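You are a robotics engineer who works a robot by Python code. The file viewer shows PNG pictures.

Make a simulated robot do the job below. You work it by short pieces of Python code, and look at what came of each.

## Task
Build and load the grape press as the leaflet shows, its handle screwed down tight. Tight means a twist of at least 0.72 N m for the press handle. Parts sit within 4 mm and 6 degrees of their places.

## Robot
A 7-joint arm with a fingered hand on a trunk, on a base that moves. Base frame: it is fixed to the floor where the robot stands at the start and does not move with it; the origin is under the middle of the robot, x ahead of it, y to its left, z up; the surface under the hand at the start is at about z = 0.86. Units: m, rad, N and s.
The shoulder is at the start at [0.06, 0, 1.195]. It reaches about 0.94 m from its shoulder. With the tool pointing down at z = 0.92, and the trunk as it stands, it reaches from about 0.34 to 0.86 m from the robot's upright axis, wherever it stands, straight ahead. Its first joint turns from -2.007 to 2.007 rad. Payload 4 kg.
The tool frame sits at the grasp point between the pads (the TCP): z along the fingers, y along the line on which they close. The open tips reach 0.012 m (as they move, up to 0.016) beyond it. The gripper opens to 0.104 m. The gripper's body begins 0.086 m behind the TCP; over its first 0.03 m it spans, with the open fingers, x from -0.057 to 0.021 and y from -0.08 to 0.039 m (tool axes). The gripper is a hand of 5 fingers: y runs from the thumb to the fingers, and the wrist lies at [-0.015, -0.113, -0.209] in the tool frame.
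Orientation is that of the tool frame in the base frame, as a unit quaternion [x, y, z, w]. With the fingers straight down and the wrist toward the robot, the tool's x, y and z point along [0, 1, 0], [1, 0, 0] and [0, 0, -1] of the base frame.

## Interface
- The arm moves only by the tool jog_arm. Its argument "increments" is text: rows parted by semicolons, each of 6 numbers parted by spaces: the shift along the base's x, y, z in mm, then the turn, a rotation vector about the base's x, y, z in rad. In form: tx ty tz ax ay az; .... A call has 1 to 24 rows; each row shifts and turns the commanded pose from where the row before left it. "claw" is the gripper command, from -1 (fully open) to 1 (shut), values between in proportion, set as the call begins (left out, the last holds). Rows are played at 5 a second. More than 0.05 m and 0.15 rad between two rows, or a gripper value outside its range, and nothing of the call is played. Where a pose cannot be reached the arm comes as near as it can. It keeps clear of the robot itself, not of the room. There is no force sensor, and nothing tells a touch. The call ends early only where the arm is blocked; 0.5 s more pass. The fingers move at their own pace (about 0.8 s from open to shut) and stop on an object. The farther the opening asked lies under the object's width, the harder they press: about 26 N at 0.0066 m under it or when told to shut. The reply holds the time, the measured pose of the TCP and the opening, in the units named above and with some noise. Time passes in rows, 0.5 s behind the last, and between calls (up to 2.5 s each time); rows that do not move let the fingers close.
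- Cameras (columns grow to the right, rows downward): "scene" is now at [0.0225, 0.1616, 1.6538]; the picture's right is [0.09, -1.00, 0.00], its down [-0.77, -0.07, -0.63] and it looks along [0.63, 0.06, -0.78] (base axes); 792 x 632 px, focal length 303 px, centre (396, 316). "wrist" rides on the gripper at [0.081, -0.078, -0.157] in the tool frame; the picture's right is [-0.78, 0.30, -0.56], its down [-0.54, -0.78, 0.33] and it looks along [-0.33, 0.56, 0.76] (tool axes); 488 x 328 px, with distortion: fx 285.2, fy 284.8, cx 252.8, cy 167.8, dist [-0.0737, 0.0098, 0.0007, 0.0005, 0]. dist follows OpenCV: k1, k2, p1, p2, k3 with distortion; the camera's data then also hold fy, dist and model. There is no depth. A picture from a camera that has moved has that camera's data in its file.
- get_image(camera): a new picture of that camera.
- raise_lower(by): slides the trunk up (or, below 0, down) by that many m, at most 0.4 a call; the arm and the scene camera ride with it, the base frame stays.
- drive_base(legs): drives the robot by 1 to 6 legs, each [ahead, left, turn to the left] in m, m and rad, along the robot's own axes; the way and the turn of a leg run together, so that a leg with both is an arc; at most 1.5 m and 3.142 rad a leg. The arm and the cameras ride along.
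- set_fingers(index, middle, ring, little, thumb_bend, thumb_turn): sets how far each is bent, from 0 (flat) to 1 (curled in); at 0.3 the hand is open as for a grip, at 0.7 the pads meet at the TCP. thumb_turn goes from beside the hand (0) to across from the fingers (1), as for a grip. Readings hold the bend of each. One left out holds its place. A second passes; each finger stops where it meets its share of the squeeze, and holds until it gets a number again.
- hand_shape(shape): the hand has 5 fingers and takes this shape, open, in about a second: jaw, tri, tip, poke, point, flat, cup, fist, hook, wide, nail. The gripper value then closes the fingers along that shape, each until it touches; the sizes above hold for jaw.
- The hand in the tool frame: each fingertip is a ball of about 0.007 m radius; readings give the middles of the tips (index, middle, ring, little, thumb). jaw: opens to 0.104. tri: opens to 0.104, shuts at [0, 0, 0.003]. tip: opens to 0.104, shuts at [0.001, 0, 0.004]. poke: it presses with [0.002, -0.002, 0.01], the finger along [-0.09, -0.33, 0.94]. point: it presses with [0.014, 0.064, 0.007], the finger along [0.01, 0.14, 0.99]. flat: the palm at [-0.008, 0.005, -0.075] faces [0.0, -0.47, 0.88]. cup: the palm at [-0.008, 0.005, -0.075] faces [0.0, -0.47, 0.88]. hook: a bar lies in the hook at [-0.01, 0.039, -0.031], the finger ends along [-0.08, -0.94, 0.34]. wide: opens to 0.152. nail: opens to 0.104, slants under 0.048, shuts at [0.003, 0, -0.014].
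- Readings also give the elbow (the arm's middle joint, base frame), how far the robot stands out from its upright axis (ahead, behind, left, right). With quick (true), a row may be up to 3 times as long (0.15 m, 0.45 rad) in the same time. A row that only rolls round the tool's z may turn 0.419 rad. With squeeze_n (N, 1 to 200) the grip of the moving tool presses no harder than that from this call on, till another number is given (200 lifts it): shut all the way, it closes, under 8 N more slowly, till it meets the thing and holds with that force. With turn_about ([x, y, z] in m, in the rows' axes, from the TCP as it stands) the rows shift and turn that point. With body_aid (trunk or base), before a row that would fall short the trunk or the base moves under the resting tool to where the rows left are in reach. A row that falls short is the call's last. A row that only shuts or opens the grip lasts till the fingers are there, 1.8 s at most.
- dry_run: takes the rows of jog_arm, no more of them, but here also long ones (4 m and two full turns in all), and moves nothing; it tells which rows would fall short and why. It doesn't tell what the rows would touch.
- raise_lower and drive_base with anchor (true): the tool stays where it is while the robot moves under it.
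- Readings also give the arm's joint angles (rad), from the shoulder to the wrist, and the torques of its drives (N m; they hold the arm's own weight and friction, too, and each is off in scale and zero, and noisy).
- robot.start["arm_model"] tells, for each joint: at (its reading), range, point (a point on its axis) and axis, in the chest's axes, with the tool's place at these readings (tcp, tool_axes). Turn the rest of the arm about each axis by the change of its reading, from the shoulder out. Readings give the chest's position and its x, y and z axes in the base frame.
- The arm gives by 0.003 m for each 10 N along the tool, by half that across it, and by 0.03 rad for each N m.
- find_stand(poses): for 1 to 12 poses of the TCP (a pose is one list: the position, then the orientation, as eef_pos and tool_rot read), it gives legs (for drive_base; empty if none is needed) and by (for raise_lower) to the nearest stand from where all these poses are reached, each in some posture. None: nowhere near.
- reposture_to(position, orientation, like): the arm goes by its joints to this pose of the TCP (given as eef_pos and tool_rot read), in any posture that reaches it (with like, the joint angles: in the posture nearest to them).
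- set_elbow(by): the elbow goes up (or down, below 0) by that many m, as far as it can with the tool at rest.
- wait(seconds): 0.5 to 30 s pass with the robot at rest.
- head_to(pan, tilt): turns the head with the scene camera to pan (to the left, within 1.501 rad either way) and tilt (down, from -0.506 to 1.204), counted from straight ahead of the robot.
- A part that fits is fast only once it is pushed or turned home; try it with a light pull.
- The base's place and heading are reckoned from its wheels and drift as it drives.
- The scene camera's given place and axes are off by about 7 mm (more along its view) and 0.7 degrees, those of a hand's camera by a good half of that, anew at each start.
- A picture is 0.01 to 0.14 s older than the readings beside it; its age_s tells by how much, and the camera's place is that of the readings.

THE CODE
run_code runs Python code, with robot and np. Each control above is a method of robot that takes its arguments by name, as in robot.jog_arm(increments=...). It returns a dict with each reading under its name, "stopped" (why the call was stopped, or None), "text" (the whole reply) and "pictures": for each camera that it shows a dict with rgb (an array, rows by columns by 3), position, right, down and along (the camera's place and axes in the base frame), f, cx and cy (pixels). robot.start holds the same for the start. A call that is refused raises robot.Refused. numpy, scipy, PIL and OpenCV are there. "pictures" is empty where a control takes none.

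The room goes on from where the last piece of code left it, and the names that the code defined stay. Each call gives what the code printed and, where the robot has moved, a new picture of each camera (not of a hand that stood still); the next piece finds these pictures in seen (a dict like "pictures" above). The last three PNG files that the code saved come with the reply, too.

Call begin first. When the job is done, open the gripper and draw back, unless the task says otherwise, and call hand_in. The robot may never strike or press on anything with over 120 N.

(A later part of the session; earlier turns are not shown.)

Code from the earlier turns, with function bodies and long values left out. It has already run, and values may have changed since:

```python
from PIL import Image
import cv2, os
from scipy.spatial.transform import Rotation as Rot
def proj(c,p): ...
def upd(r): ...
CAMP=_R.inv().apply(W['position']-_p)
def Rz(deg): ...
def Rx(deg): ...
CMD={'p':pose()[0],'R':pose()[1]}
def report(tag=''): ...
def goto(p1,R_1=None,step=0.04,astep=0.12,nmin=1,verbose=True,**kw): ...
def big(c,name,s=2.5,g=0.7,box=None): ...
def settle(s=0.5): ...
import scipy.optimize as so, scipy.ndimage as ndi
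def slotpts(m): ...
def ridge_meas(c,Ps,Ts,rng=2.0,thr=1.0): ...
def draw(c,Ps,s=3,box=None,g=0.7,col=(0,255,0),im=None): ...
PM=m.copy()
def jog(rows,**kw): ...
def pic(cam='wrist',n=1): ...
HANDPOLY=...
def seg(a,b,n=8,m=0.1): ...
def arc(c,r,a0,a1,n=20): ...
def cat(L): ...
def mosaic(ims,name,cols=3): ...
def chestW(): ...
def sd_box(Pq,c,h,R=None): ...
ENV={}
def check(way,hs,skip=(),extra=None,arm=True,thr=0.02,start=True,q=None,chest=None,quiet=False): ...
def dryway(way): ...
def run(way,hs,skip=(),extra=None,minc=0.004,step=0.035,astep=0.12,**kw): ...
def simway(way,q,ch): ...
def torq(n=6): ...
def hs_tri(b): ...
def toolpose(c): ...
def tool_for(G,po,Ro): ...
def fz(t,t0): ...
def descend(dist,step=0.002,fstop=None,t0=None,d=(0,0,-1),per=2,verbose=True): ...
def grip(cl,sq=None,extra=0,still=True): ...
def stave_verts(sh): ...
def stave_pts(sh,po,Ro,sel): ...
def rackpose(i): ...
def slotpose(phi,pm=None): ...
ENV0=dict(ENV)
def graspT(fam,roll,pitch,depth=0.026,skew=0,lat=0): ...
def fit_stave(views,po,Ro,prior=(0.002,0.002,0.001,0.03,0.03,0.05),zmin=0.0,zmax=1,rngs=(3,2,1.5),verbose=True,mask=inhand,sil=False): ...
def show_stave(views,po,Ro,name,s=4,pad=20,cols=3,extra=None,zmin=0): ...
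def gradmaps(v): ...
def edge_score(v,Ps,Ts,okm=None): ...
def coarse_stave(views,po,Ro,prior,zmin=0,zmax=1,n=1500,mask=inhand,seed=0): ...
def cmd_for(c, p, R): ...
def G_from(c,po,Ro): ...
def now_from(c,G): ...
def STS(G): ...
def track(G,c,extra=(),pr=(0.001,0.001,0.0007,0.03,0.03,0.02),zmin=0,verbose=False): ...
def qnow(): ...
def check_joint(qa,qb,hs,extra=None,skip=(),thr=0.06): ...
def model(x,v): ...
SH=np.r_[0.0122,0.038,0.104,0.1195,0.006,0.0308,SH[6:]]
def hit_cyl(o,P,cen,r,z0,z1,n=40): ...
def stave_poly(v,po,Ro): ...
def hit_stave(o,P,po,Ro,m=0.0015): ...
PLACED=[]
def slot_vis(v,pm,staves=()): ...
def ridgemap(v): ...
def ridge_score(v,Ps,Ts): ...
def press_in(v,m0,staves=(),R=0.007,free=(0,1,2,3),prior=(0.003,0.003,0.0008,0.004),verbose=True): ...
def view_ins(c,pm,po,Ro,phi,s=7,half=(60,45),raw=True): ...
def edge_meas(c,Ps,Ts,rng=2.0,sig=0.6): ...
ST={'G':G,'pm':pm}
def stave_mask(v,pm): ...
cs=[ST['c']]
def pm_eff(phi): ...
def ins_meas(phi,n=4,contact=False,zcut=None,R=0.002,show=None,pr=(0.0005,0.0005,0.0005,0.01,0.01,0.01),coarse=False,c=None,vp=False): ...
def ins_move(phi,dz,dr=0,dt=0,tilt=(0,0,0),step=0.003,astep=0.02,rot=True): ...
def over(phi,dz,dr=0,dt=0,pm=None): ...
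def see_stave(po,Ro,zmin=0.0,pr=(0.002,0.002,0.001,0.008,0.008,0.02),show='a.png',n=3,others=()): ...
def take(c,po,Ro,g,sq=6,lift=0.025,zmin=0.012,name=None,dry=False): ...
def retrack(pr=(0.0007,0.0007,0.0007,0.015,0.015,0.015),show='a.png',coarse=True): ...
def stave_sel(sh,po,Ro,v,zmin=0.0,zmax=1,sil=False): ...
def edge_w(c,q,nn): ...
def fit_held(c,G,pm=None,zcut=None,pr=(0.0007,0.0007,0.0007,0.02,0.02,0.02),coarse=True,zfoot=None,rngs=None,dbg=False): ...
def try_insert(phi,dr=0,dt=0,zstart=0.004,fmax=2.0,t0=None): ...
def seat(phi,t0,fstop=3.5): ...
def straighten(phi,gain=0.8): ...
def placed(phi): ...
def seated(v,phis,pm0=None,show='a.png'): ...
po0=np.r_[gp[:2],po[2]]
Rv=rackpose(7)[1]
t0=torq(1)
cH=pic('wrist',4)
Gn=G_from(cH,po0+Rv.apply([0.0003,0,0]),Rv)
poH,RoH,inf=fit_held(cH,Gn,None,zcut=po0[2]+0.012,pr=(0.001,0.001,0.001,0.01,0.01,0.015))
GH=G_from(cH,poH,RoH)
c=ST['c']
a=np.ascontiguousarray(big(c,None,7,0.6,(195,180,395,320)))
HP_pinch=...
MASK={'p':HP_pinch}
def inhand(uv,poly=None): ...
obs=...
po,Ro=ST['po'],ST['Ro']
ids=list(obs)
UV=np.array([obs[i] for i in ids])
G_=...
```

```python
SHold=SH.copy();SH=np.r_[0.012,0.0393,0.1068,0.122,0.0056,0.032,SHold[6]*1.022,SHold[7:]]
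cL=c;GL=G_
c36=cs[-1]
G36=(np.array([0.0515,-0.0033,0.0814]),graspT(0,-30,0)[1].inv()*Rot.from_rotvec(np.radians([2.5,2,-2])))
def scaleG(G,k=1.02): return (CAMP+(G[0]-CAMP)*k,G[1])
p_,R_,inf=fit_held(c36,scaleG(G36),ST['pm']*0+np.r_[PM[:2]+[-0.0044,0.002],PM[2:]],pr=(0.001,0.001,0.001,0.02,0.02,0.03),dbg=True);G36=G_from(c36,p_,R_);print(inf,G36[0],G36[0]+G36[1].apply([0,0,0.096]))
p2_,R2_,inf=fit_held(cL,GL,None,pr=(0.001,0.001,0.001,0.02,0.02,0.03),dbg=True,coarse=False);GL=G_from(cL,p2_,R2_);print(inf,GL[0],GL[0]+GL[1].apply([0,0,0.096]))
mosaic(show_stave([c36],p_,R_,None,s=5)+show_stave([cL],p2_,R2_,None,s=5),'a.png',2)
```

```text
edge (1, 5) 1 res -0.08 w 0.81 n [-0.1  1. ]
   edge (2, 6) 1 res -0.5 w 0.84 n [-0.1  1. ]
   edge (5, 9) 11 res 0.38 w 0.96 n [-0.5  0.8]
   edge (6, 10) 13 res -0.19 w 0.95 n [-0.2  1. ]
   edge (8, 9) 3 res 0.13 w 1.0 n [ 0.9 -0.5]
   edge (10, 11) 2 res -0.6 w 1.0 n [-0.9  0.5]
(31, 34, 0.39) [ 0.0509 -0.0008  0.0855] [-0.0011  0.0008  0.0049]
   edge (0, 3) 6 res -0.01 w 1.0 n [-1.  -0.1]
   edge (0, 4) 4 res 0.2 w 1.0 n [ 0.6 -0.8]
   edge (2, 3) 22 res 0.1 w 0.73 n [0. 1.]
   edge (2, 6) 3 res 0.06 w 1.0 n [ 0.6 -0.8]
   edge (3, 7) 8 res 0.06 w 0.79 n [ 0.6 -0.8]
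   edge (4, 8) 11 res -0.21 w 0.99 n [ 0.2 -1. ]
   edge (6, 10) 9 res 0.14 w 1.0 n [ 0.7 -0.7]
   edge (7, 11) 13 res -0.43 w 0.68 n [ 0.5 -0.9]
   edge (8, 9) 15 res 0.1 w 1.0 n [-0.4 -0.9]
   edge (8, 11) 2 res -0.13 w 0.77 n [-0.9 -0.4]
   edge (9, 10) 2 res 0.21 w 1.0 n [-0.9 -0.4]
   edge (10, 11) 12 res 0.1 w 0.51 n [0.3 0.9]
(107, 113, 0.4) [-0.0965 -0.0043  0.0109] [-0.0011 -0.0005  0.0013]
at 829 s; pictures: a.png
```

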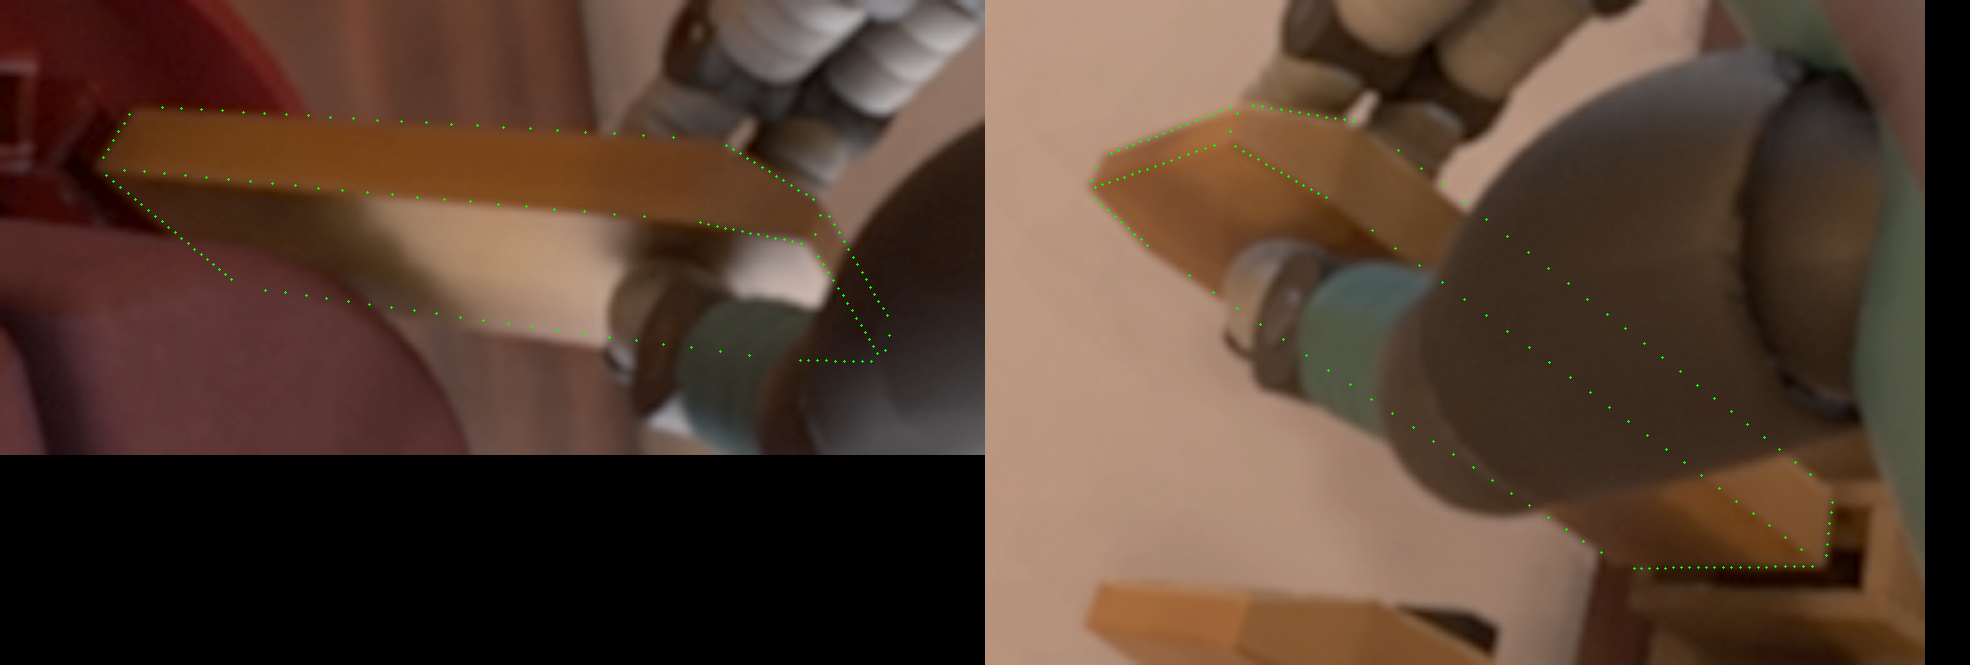

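```python
G=GL;ST.update(G=G,G0=G,zoff=0.001,pm=PM.copy())
ZF=0.9155
def stave_env(po,Ro):
    M=Ro.as_matrix()
    return lambda Q:np.minimum(sd_box(Q,po+[0,0,0.0535],[0.006,0.0197,0.0535],M),np.minimum(sd_box(Q,po+[0,0,0.114],[0.0045,0.018,0.008],M),sd_box(Q,po+M@[0.009,0,0.077],[0.0035,0.007,0.003],M)))
for ph in PLACED: ENV[f'st{ph}']=ENV0[f'st{ph}']=stave_env(*slotpose(ph))
print('foot in holder by camera',now_from(cH,GL)[0],rackpose(7)[0])
def tl(pr,t=4): return pr[0],pr[1]*Rx(t)
way=[(CMD['p']+[-0.09,0,0.03],CMD['R']),tool_for(G,np.array([0.57,-0.05,1.08]),Rz(-70)),tool_for(G,np.array([0.53,-0.20,1.14]),Rz(-60)),tool_for(G,np.array([0.53,-0.35,1.14]),Rz(-55)),tool_for(G,*tl(over(-58,0.08,0.012))),tool_for(G,*tl(over(-55,0.016,0.008)))]
w2=[tool_for(G,*tl(over(ph,0.013,0.006))) for ph in(-45,-35,-25,-15,-8)]+[tool_for(G,*tl(over(0,0.008,0.002)))]
out,_=simway([(CMD['p'],CMD['R'])]+way+w2,qnow(),chestW());print(*out,sep='\n')
W=[(CMD['p'],CMD['R'])]+way+w2
for k in range(len(W)-1): check(W[k:k+2],hs_tri(0.66),thr=0.03,start=False,arm=False,extra=STS(G))
print(dryway(way+w2))
```

```text
foot in holder by camera [0.7511 0.0651 0.8749] [0.7573 0.0617 0.879 ]
[0] amp 1.8 mg 0.81 q6min -1.20 e 0.000 q [-0.44  0.68 -0.03  1.83  1.21 -1.2   0.93]
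[1] amp 1.3 mg 0.31 q6min -1.18 e 0.000 q [-0.16 -0.01 -0.2   2.24  0.49 -0.67  1.1 ]
[2] amp 1.4 mg 0.23 q6min -0.66 e 0.000 q [ 0.04 -0.03 -0.67  2.06 -1.02 -0.66  2.33]
[3] amp 1.6 mg 0.32 q6min -1.21 e 0.000 q [ 0.41  0.44 -0.8   1.63 -1.16 -1.21  2.68]
[4] amp 1.1 mg 0.35 q6min -1.34 e 0.000 q [ 0.48  0.66 -0.69  1.78 -0.85 -1.34  2.39]
[5] amp 1.2 mg 0.55 q6min -1.46 e 0.000 q [ 0.53  0.82 -0.64  1.77 -0.8  -1.46  2.3 ]
[6] amp 0.8 mg 0.45 q6min -1.56 e 0.000 q [ 0.57  0.88 -0.62  1.63 -0.91 -1.56  2.36]
[7] amp 0.9 mg 0.36 q6min -1.65 e 0.000 q [ 0.6   0.95 -0.61  1.48 -1.01 -1.65  2.43]
[8] amp 0.8 mg 0.27 q6min -1.74 e 0.000 q [ 0.63  1.02 -0.59  1.32 -1.08 -1.74  2.49]
[9] amp 0.8 mg 0.18 q6min -1.82 e 0.000 q [ 0.65  1.09 -0.57  1.16 -1.14 -1.82  2.55]
[10] amp 0.8 mg 0.12 q6min -1.89 e 0.000 q [ 0.66  1.14 -0.55  1.03 -1.18 -1.89  2.6 ]
[11] amp 0.8 mg 0.04 q6min -1.96 e 0.000 q [ 0.67  1.2  -0.54  0.9  -1.21 -1.96  2.64]
clearance: {'parts': (-1, 'held', 0), 'rack6': (16, 'thumb', 0), 'table': (21, 'held', 0)} 
clearance: {'parts': (20, 'held', 0)} 
clearance: {} 
clearance: {'rod': (28, 'held', 0)} 
clearance: {'mash': (30, 'held', 0)} 
clearance: {'mash': (12, 'held', 0), 'pan': (15, 'held', 0)} 
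clearance: {'mash': (10, 'held', 0), 'pan': (12, 'held', 0)} 
clearance: {'mash': (9, 'held', 0), 'pan': (12, 'held', 0)} 
clearance: {'mash': (9, 'held', 0), 'pan': (12, 'held', 0), 'ledge': (21, 'index', 0)} 
clearance: {'mash': (9, 'held', 0), 'pan': (12, 'held', 0), 'ledge': (16, 'index', 0)} 
clearance: {'mash': (9, 'held', 0), 'pan': (12, 'held', 0), 'ledge': (14, 'index', 0), 'st36': (24, 'held', 0)} 
clearance: {'mash': (6, 'held', 0), 'pan': (7, 'held', 0), 'st36': (11, 'held', 0), 'ledge': (14, 'index', 0)} 
every row is in reach
at 829 s; pictures: scene, wrist
```

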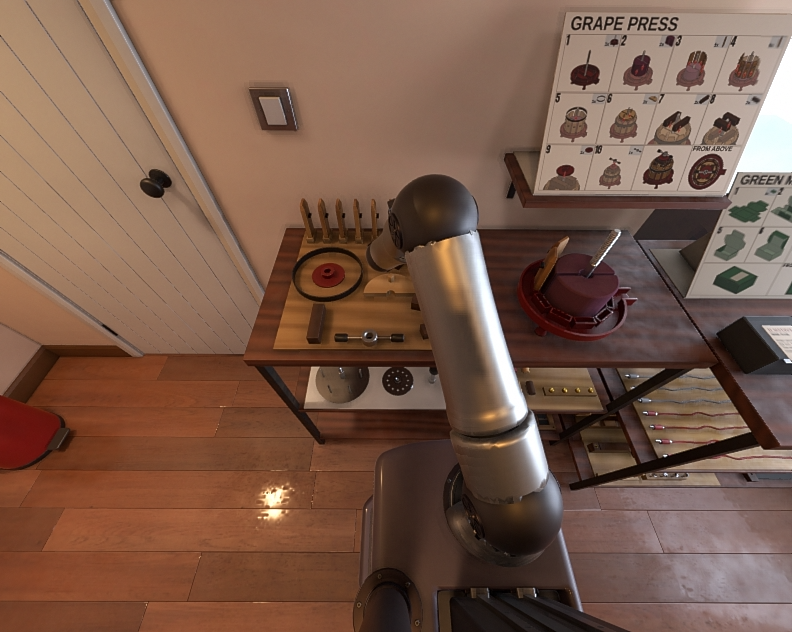

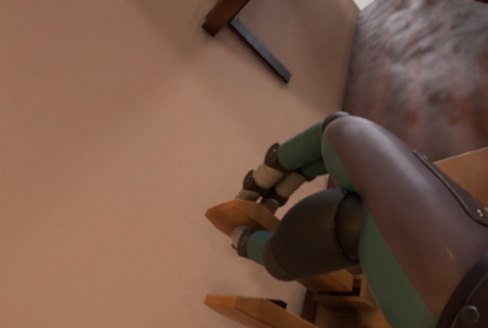

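```python
run([(CMD['p']+[-0.005,0,0.02],CMD['R'])],hs_tri(0.66),step=0.005)
run([(CMD['p']+[-0.085,0,0.02],CMD['R'])]+way[1:5],hs_tri(0.66),extra=STS(G),step=0.014,astep=0.06);settle()
G=retrack(show=None);c=ST['c']
a=draw(c,slotpts(PM)[0][slot_vis(c,PM,[now_from(c,G)])],3,g=0.6);a=draw(c,stave_pts(SH,ST['po'],ST['Ro'],stave_sel(SH,ST['po'],ST['Ro'],c))[0],3,im=a,col=(0,255,255))
for ph in PLACED: a=draw(c,stave_pts(SH,*slotpose(ph),stave_sel(SH,*slotpose(ph),c,0.08))[0],3,im=a,col=(255,255,0))
Image.fromarray(a).save('a.png')
```

```text
clearance: {'rack6': (16, 'thumb', 0)} ik err 0.0000 margin 0.90 minq6 -1.11 q [-0.38  0.85 -0.05  1.53  1.22 -1.1   0.82]
 cmd [0.7454 0.0606 1.0168] err mm [ 0.5  0.  -1. ] deg [-0.1  0.1 -0. ] w 0.0077 q [-0.38  0.85 -0.04  1.53  1.21 -1.1   0.81]
clearance: {'parts': (15, 'held', 0)} ik err 0.0000 margin 0.23 minq6 -1.21 q [ 0.71  0.58 -0.37  1.78 -0.95 -1.21  2.29]
 cmd [ 0.5356 -0.3609  1.1136] err mm [-0.1  1.1  1.7] deg [ 0.   0.  -0.1] w 0.0054 q [ 0.46  0.66 -0.7   1.79 -0.85 -1.34  2.4 ]
  t 845.0 G [-95.7  -6.2  10.9] gp [-2.3 -0.9  1.7] rot vs grasp [-0.1  0.9 -0.9] (107, 116, 0.32) w 0.0054
at 845 s; pictures: scene, wrist, a.png
```

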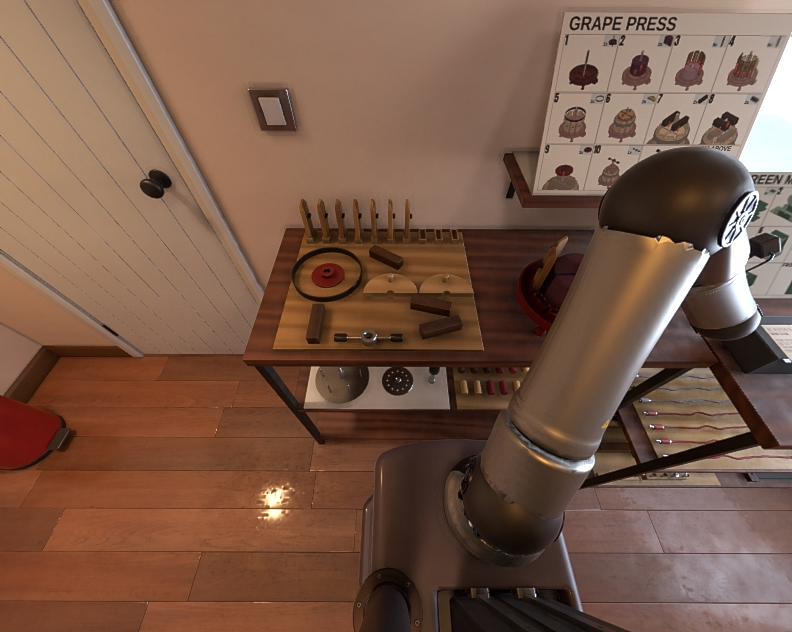

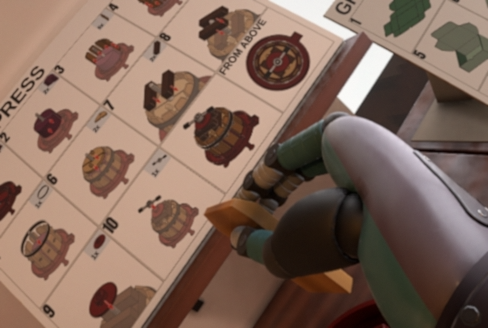

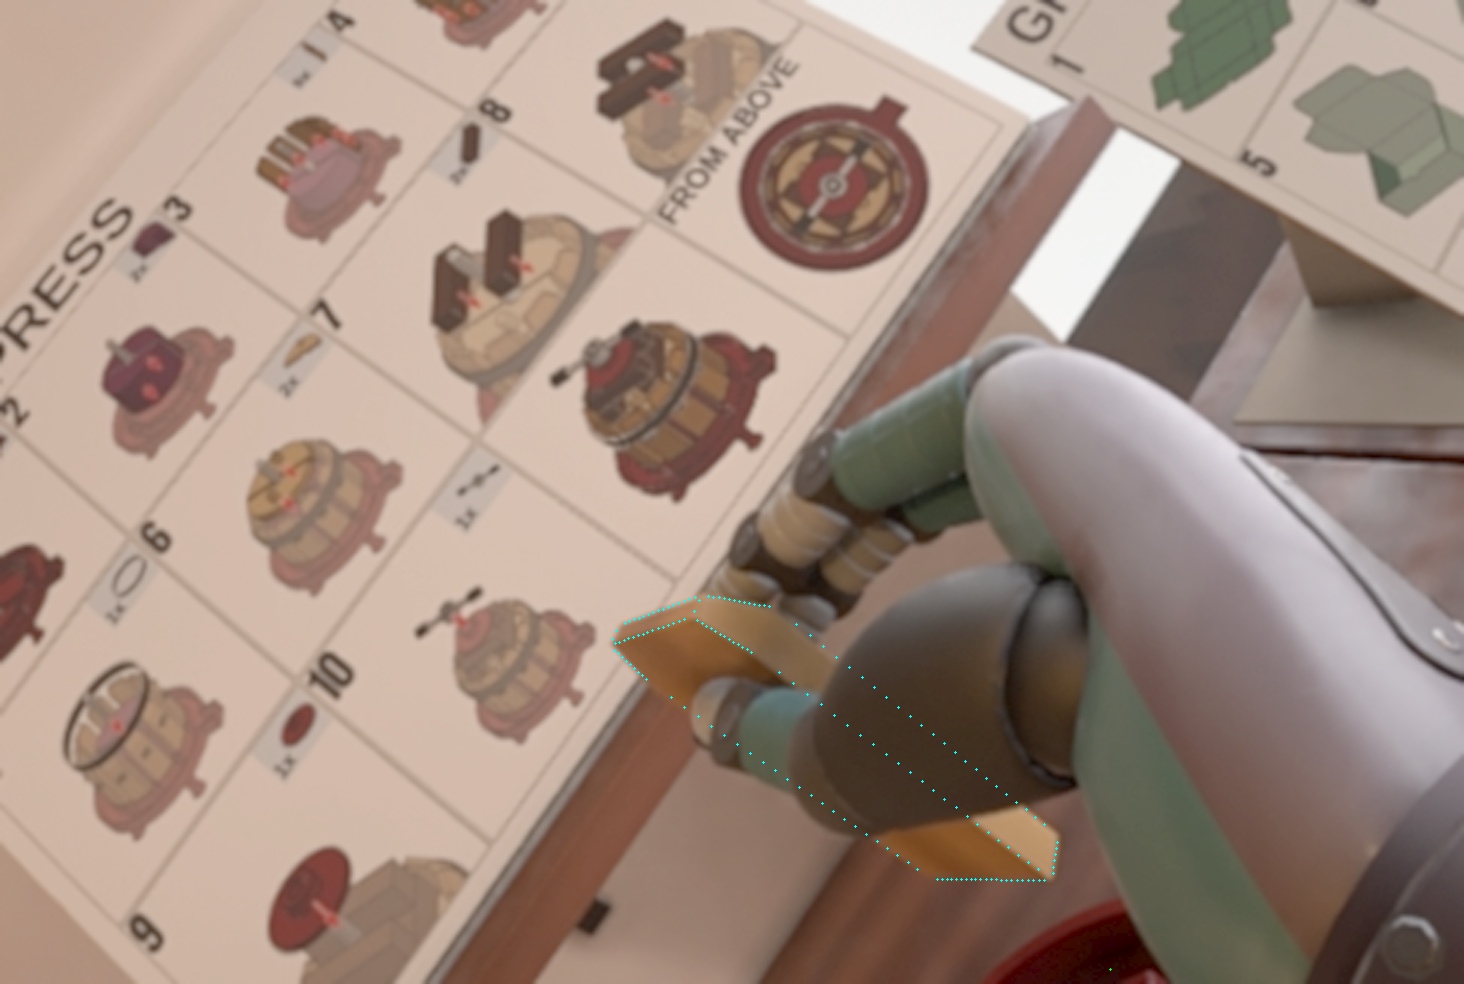

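```python
r=upd(robot.set_elbow(by=0.1));print(r['text'].split('\n')[0],r['stopped']);report();print(r['elbow'])
way=[tool_for(G,*tl(over(-55,0.022,0.010)))]
w2=[tool_for(G,*tl(over(ph,0.018,0.008))) for ph in(-45,-35,-25,-15)]+[tool_for(G,*tl(over(0,0.008,0.002)))]
out,_=simway([(CMD['p'],CMD['R'])]+way+w2,qnow(),chestW());print(*out,sep='\n')
check(way+w2,hs_tri(0.66),thr=0.04,extra=STS(G));print(dryway(way+w2))
```

```text
time: 846.1 None
 cmd [ 0.5356 -0.3609  1.1136] err mm [0.1 1.1 1.6] deg [ 0.   0.2 -0.1] w 0.0054 q [ 0.69  0.58 -0.4   1.79 -0.95 -1.22  2.3 ]
[0.3763, 0.0292, 1.3352]
[0] amp 1.3 mg 0.66 q6min -1.35 e 0.000 q [ 0.72  0.74 -0.37  1.75 -0.92 -1.35  2.2 ]
[1] amp 0.9 mg 0.57 q6min -1.44 e 0.000 q [ 0.75  0.82 -0.36  1.61 -1.05 -1.44  2.28]
[2] amp 0.9 mg 0.48 q6min -1.53 e 0.000 q [ 0.76  0.89 -0.35  1.46 -1.16 -1.53  2.36]
[3] amp 0.9 mg 0.39 q6min -1.62 e 0.000 q [ 0.77  0.97 -0.33  1.3  -1.26 -1.62  2.44]
[4] amp 0.9 mg 0.29 q6min -1.72 e 0.000 q [ 0.77  1.05 -0.32  1.13 -1.33 -1.72  2.52]
[5] amp 0.9 mg 0.13 q6min -1.88 e 0.000 q [ 0.77  1.18 -0.29  0.88 -1.42 -1.88  2.61]
clearance: {'mash': (6, 'held', 5), 'pan': (7, 'held', 5), 'st36': (11, 'held', 5), 'ledge': (11, 'index', 4), 'leaflet': (34, 'index', 4)} ik err 0.0000 margin 0.30 minq6 -1.71 q [ 0.95  1.16  0.14  0.88 -1.77 -1.71  2.61]
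every row is in reach
at 846 s; pictures: scene, wrist
```

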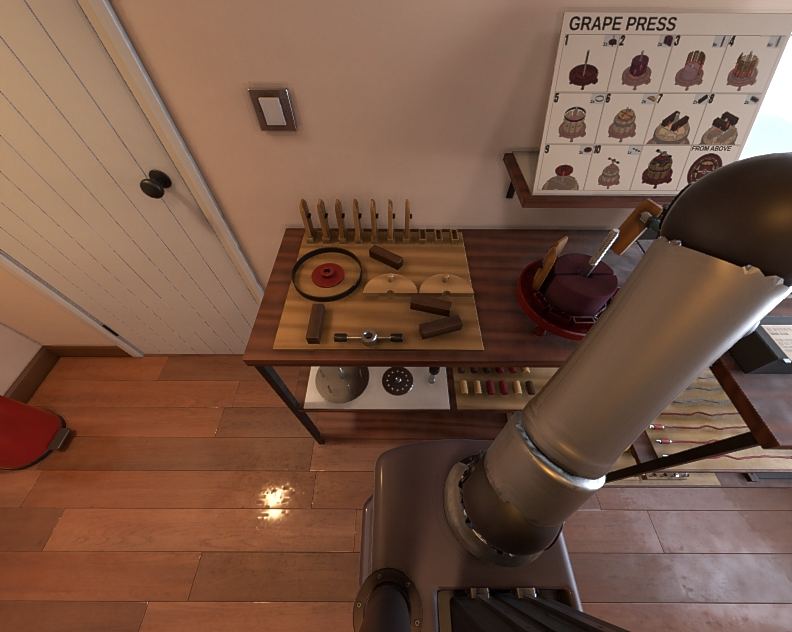

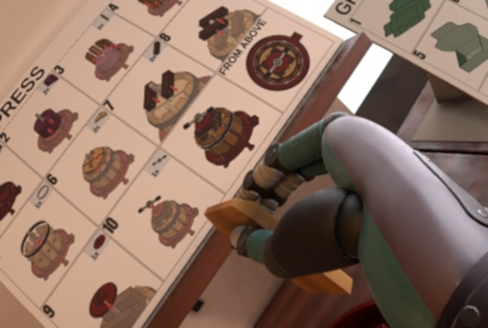

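```python
r=upd(robot.set_elbow(by=0.1));report()
run(way+[tool_for(G,*tl(over(-40,0.02,0.010)))],hs_tri(0.66),extra=STS(G),step=0.006,astep=0.03);settle()
G=retrack(show=None,coarse=False);c=ST['c']
def slotdense(m,ks=range(10),sp=0.0025):
    cx,cy,z,yaw,r,a,b=m;L=[]
    for k in ks:
        th=yaw+k*np.pi/5;er=np.array([np.cos(th),np.sin(th),0]);et=np.array([-np.sin(th),np.cos(th),0]);c0=np.array([cx,cy,z])+r*er
        for sg in(-1,1):
            L.append(seg(c0+sg*b*er-a*et,c0+sg*b*er+a*et,int(2*a/sp),0.08));L.append(seg(c0+sg*a*et-b*er,c0+sg*a*et+b*er,int(2*b/sp),0.22))
    return cat(L)
def ovl(c,pm,box=(230,200,400,328),s=6,name='a.png'):
    a=draw(c,slotdense(pm,(0,9,8,1))[0],s,box,g=0.55);a=draw(c,stave_pts(SH,ST['po'],ST['Ro'],stave_sel(SH,ST['po'],ST['Ro'],c))[0],s,box,im=a,col=(0,255,255))
    mosaic([a,big(c,None,s,0.55,box)],name,2)
ovl(c,PM,s=5)
```

```text
cmd [ 0.5356 -0.3609  1.1136] err mm [0.2 1.2 1.7] deg [-0.  0.  0.] w 0.0061 q [ 0.89  0.55 -0.13  1.79 -1.01 -1.12  2.23]
clearance: {'mash': (13, 'held', 1), 'pan': (19, 'held', 1)} ik err 0.0000 margin 0.71 minq6 -1.30 q [ 1.01  0.82  0.02  1.53 -1.3  -1.3   2.26]
 cmd [ 0.5583 -0.3428  1.0528] err mm [-0.9  1.   2.4] deg [ 0.2  0.4 -0.1] w 0.0061 q [ 0.92  0.81 -0.12  1.54 -1.24 -1.36  2.29]
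  t 852.0 G [-95.6  -8.9   9.5] gp [-2.3 -0.9  1.4] rot vs grasp [-0.8  2.6 -1.6] (104, 116, 0.44) w 0.0061
at 852 s; pictures: scene, wrist, a.png
```

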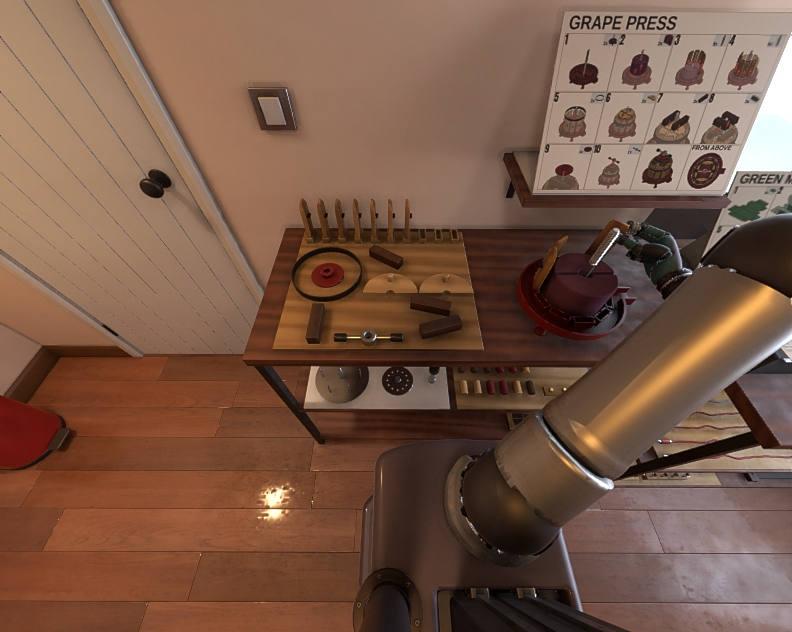

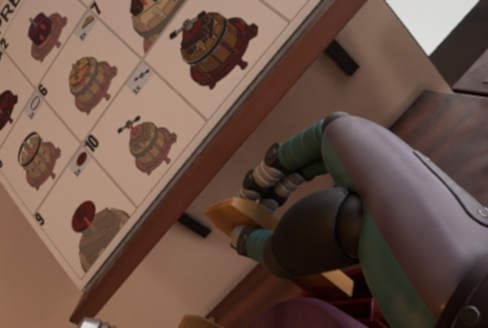

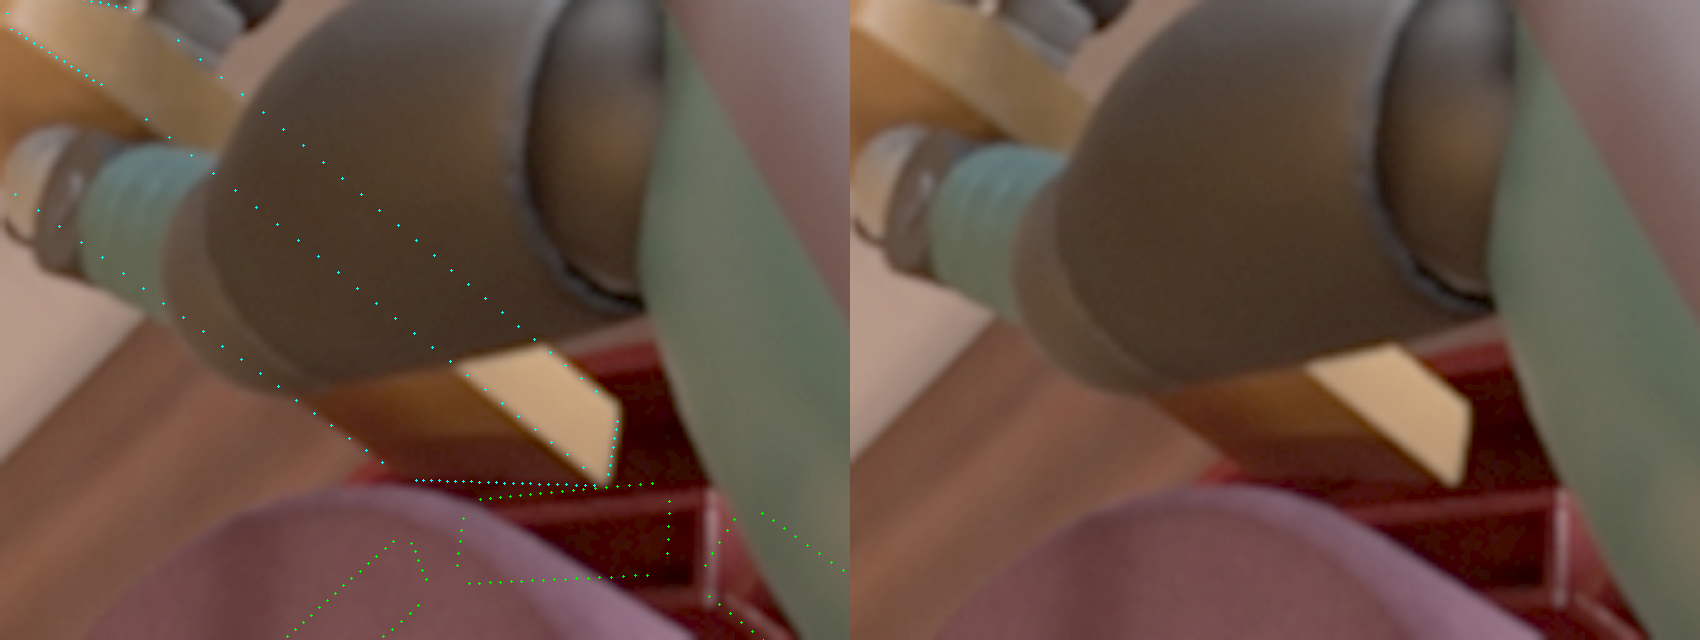

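```python
jog([np.r_[0,0,-1,0,0,0]]);t0=torq(3);z0=CMD['p'][2]
out=descend(0.034,0.0015,fstop=1.3,t0=t0,per=1)
G=retrack(show=None,coarse=False);c=ST['c'];po,Ro=ST['po'],ST['Ro']
Vv=po+Ro.apply(stave_verts(SH)[0][:4]);print('foot corners',Vv,'r',np.linalg.norm(Vv[:,:2]-PM[:2],axis=1))
ovl(c,PM,s=5)
```

```text
descent (mm,F,dz): [(1.5, -0.1, np.float64(1.7)), (3.0, -0.4, np.float64(1.9)), (4.5, -0.1, np.float64(2.1)), (6.0, -0.1, np.float64(0.6)), (7.5, -0.2, np.float64(1.3)), (9.0, -0.1, np.float64(1.7)), (10.5, 0.0, np.float64(1.5)), (12.0, -0.2, np.float64(1.8)), (13.5, -0.1, np.float64(1.0)), (15.0, -0.3, np.float64(0.9)), (16.5, -0.2, np.float64(1.4)), (18.0, 0.8, np.float64(0.2)), (19.5, 3.1, np.float64(1.9))]
  t 861.4 G [-95.6  -8.    8.9] gp [-2.2 -0.8  1.6] rot vs grasp [-1.2  2.1 -0.6] (97, 119, 0.43) w 0.0055
foot corners [[ 0.5519 -0.3533  0.9371]
 [ 0.5774 -0.3235  0.939 ]
 [ 0.5682 -0.3157  0.9393]
 [ 0.5427 -0.3455  0.9374]] r [0.0968 0.0965 0.0847 0.0852]
at 861 s; pictures: scene, wrist, a.png
```

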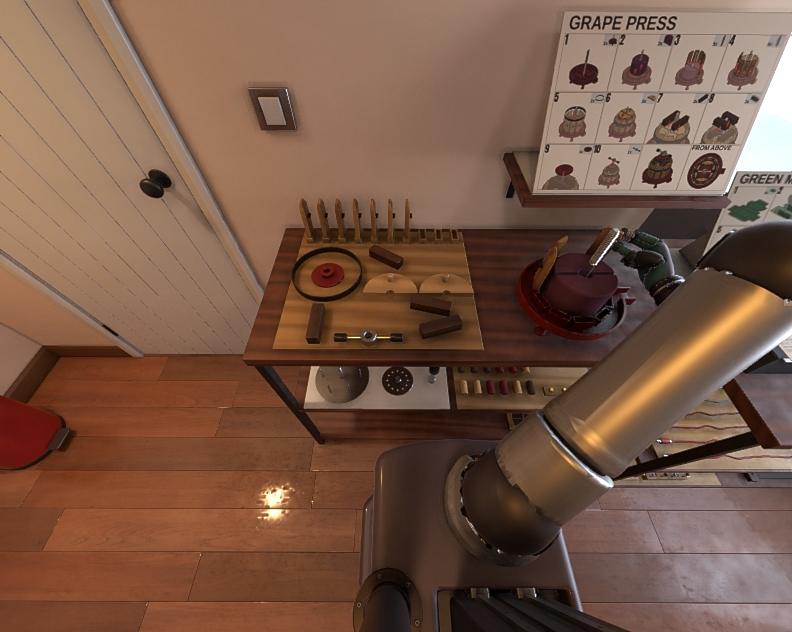

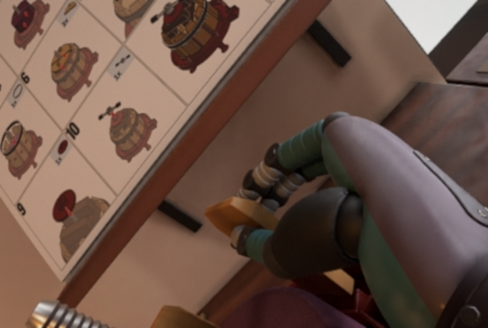

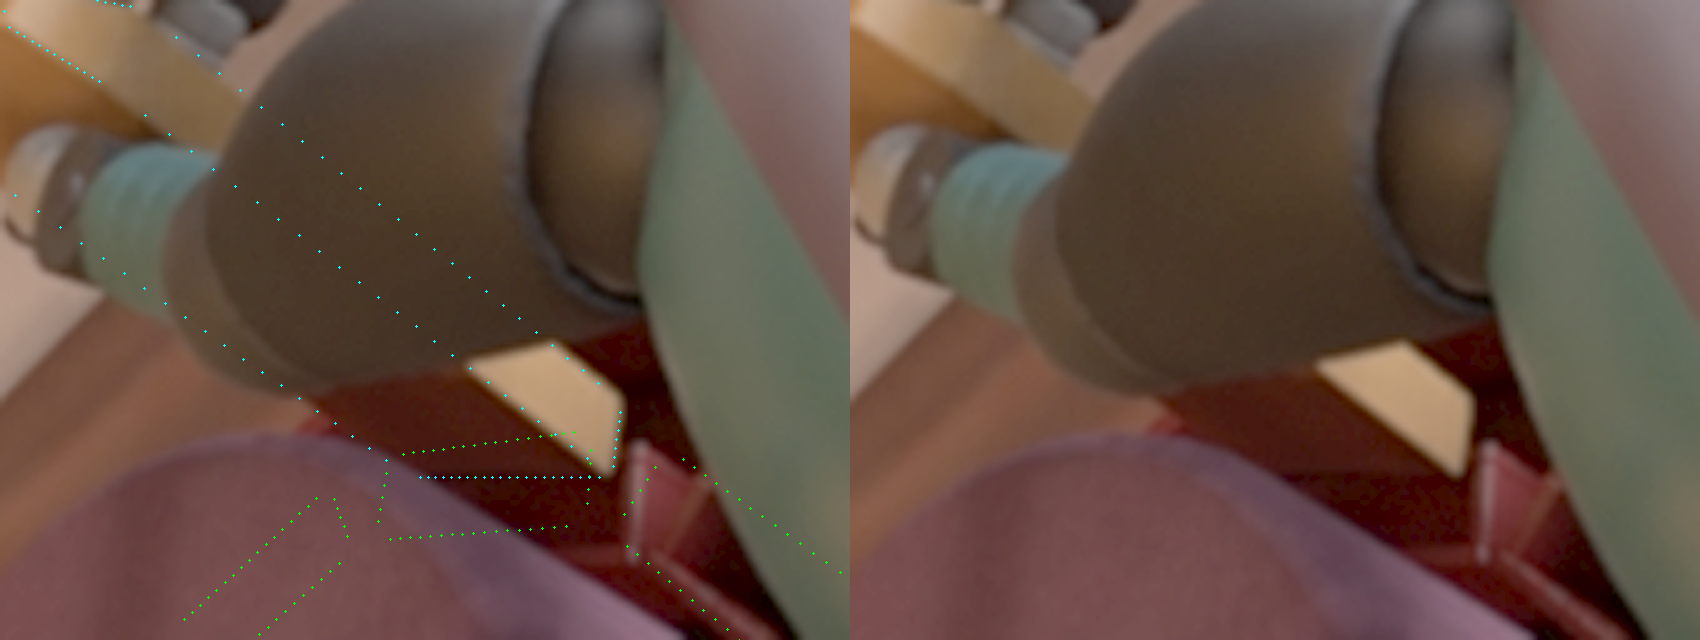

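```python
goto(CMD['p']+[0,0,0.009],step=0.002,verbose=False);settle()
G=retrack(show=None,coarse=False);c=ST['c']
def dense_vis(v,pm,staves,Ps):
    o=v['position'];uv=proj(v,Ps);H,Wd=v['rgb'].shape[:2]
    d=Ps-o;ok=((d@v['along'])/np.linalg.norm(d,axis=1)>0.6)&(uv[:,0]>4)&(uv[:,0]<Wd-5)&(uv[:,1]>4)&(uv[:,1]<H-4)
    ok&=~inhand(uv)&~hit_cyl(o,Ps,pm[:2],0.0705,0.9,0.9945)&~hit_cyl(o,Ps,pm[:2],0.010,0.9,1.115)
    for po,Ro in list(staves)+[slotpose(ph,pm) for ph in PLACED]: ok&=~hit_stave(o,Ps,po,Ro)
    return ok
def press_dense(v,m0,staves=(),R=0.002,verbose=True,**kw):
    x=m0.copy();x[2]=PM[2];x[3]=PM[3];Ps,Ts=slotdense(x);ok=dense_vis(v,x,staves,Ps)
    if R:
        g=np.arange(-R,R+1e-9,0.0005);sc=[(ridge_score(v,Ps[ok]+[a,b,0],Ts[ok]),a,b) for a in g for b in g];s_,a,b=max(sc);x[:2]+=[a,b]
    x0=x.copy()
    for rng in(1.5,1.2):
        Ps,Ts=slotdense(x);ok0=dense_vis(v,x,staves,Ps);Ps,Ts=Ps[ok0],Ts[ok0];q,nn,ok,w=ridge_meas(v,Ps,Ts,rng)
        def res(y):
            e=((proj(v,Ps+np.r_[y,0])-q)*nn).sum(1)[ok]/0.4
            return np.r_[e/np.sqrt(np.sqrt(1+e*e)),(x[:2]+y-x0[:2])/0.001]
        s=so.least_squares(res,np.zeros(2),x_scale=0.001);x[:2]+=s.x
    if verbose: print('  press shift mm',np.round((x[:3]-PM[:3])*1000,1),'n',ok.sum(),'/',ok0.sum(),'med',np.round(np.median(np.abs(s.fun[:-2]))*0.4,2))
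    return x
m0=PM.copy();m0[:2]+=[-0.0073,-0.0058]
pm=press_dense(c,m0,[(ST['po'],ST['Ro'])],R=0.0025);ST['pm']=pm
ovl(c,pm,s=5,name='b.png')
d=np.r_[pm[:2]-PM[:2],0]
L=cat([seg([0.609,-0.135,1.085],[0.609,-0.5,1.085],60,0),seg([0.609,-0.135,1.103],[0.609,-0.5,1.103],60,0),seg([0.609,-0.135,1.085],[0.609,-0.135,1.103],6,0),arc(np.r_[PM[:2],1.115],0.008,0,6.28,20),arc(np.r_[PM[:2],0.9935],0.069,0,6.28,100)])[0]
a=draw(c,L+d,3,g=0.6)
for ph in PLACED: a=draw(c,stave_pts(SH,*slotpose(ph,pm),stave_sel(SH,*slotpose(ph,pm),c,0.08))[0],3,im=a,col=(255,255,0))
Image.fromarray(a).save('a.png')
```

```text
t 863.2 G [-96.1  -8.5   9.4] gp [-2.8 -0.8  1.7] rot vs grasp [-1.   2.5 -0.7] (107, 120, 0.48) w 0.0056
  press shift mm [-8.2 -3.2  0. ] n 18 / 18 med 0.06
at 863 s; pictures: scene, wrist, b.png, a.png
```

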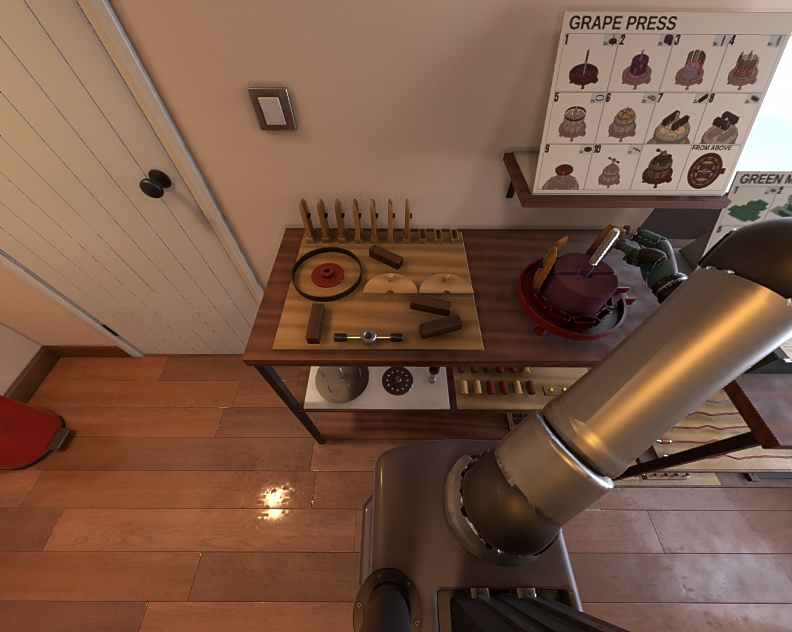

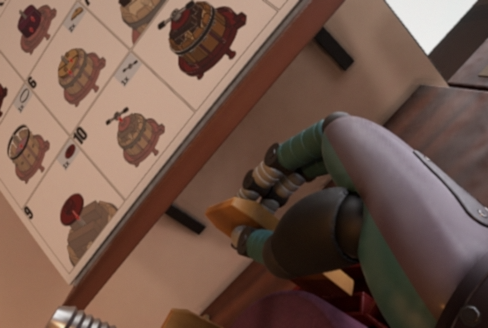

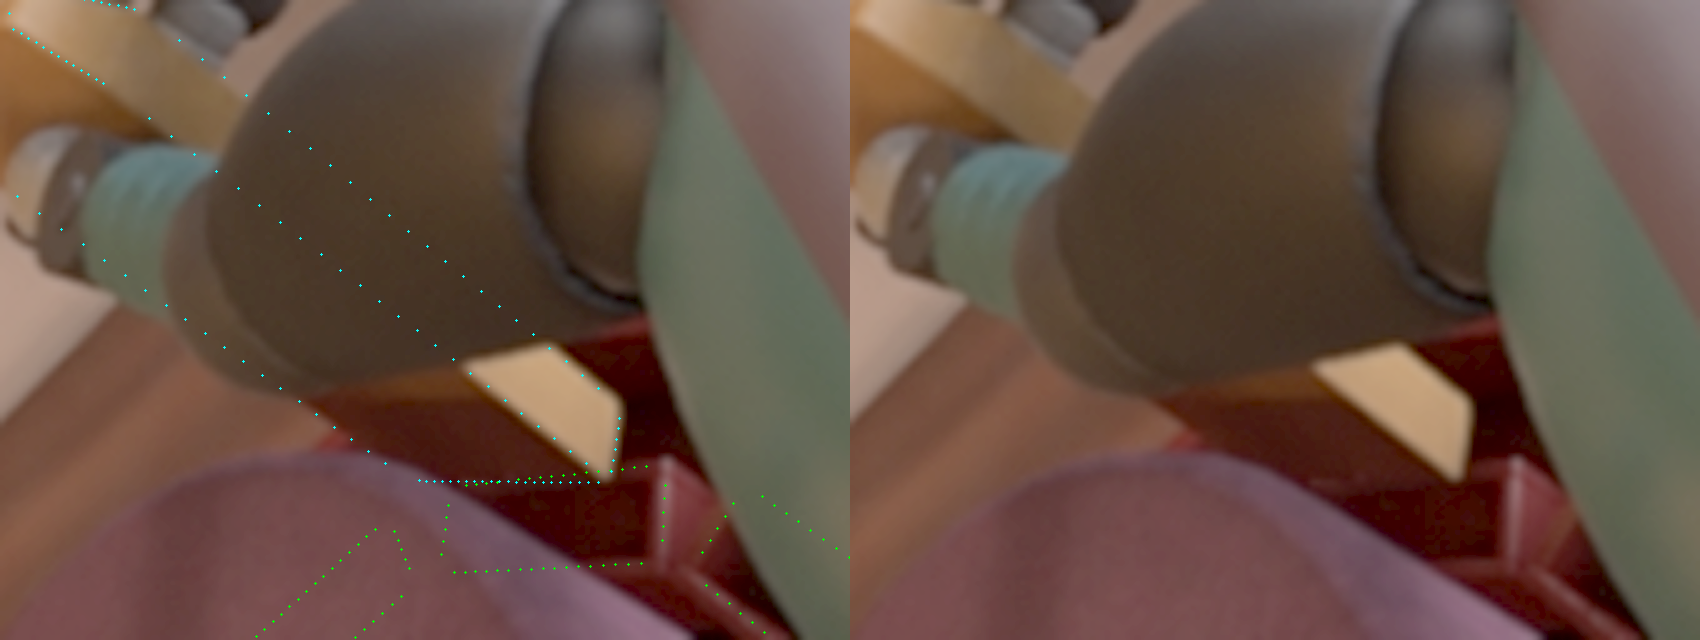

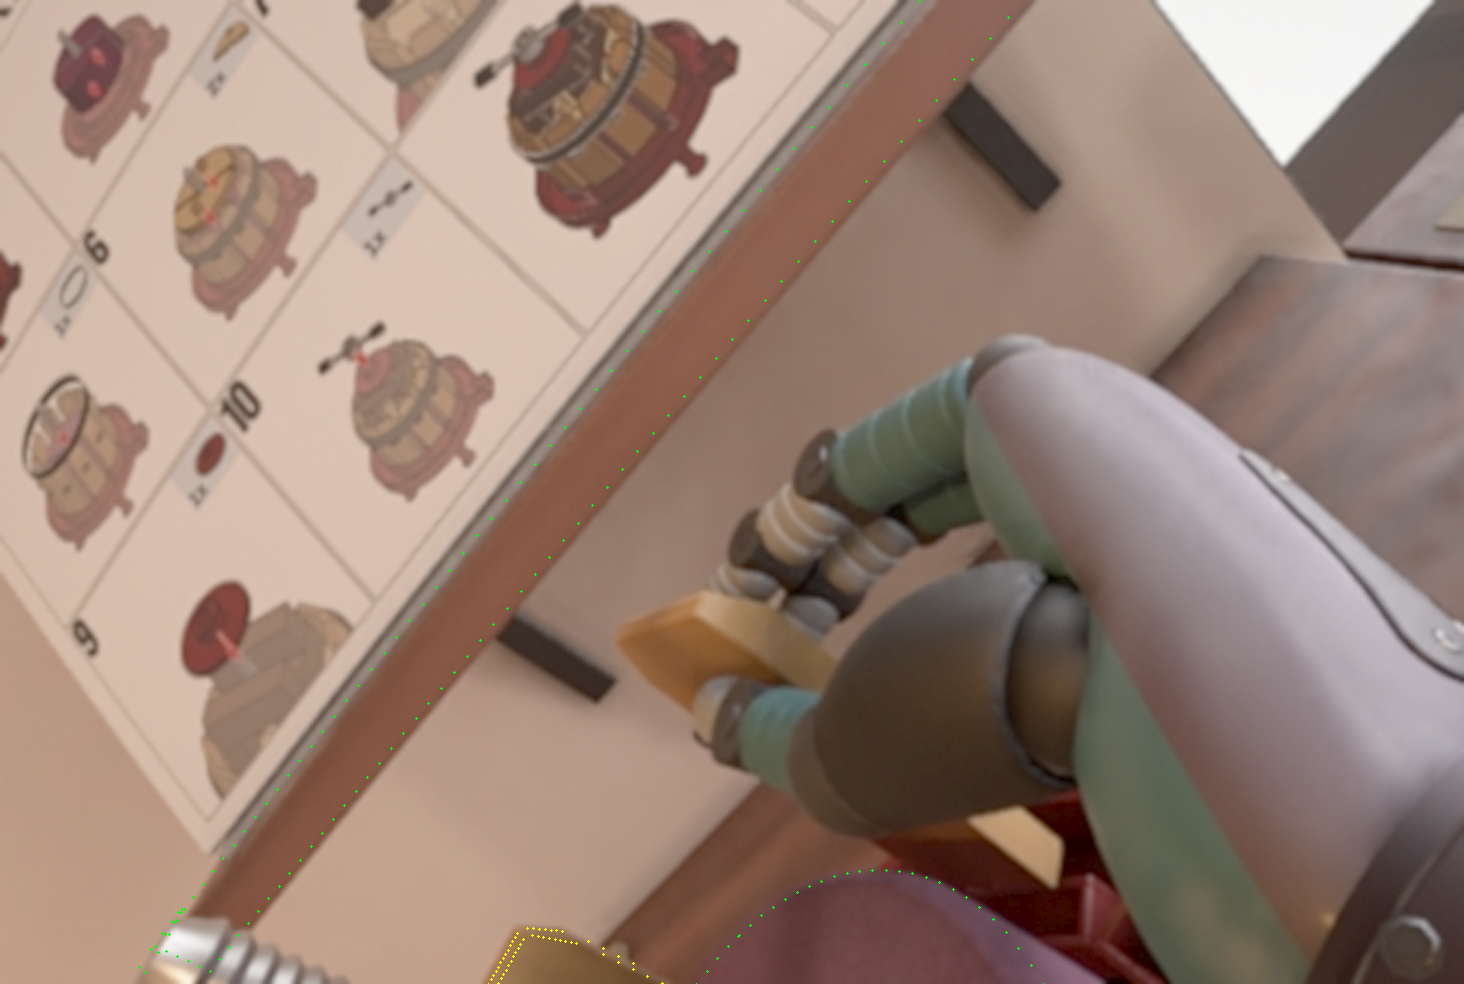

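```python
def runrel(poses,G,pm,hs,minc=0.003,step=0.004,astep=0.025):
    # poses(pm)-> list of stave poses; check with nominal press, move with the seen one
    nom=[tool_for(G,*x) for x in poses(PM)]
    d=check(nom,hs,extra=STS(G),start=False,arm=False);assert d>minc
    c=ST['c'];pt,Rt_=toolpose(c);pc,Rc_=c['cmd'];way=[]
    for x in poses(pm):
        p,R=tool_for(G,*x);way.append((pc+(p-pt),(R*Rt_.inv())*Rc_))
    t=dryway(way);assert t.startswith('every'),t
    for p,R in way: goto(p,R,step=step,astep=astep,verbose=False)
    report();settle()
runrel(lambda m:[tl(over(ph,0.009,0.005,0,m)) for ph in(-36,-28,-20,-12)],G,pm,hs_tri(0.66))
G=retrack(show=None,coarse=False);c=ST['c']
pm=press_dense(c,pm,[(ST['po'],ST['Ro'])],R=0.003);ST['pm']=pm
ovl(c,pm,s=5)
```

```text
clearance: {'pan': (8, 'held', 0), 'mash': (8, 'held', 2), 'ledge': (19, 'index', 2)} 
 cmd [ 0.5695 -0.3095  1.0412] err mm [0.2 1.1 1.9] deg [ 0.   0.2 -0.1] w 0.0056 q [ 0.9   1.06 -0.09  1.1  -1.5  -1.68  2.48]
  t 869.7 G [-95.9  -8.6   9.2] gp [-2.5 -1.1  1.5] rot vs grasp [-1.   2.3 -1.1] (100, 119, 0.38) w 0.0056
  press shift mm [-8.1  0.3  0. ] n 15 / 26 med 0.37
at 870 s; pictures: scene, wrist, a.png
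```

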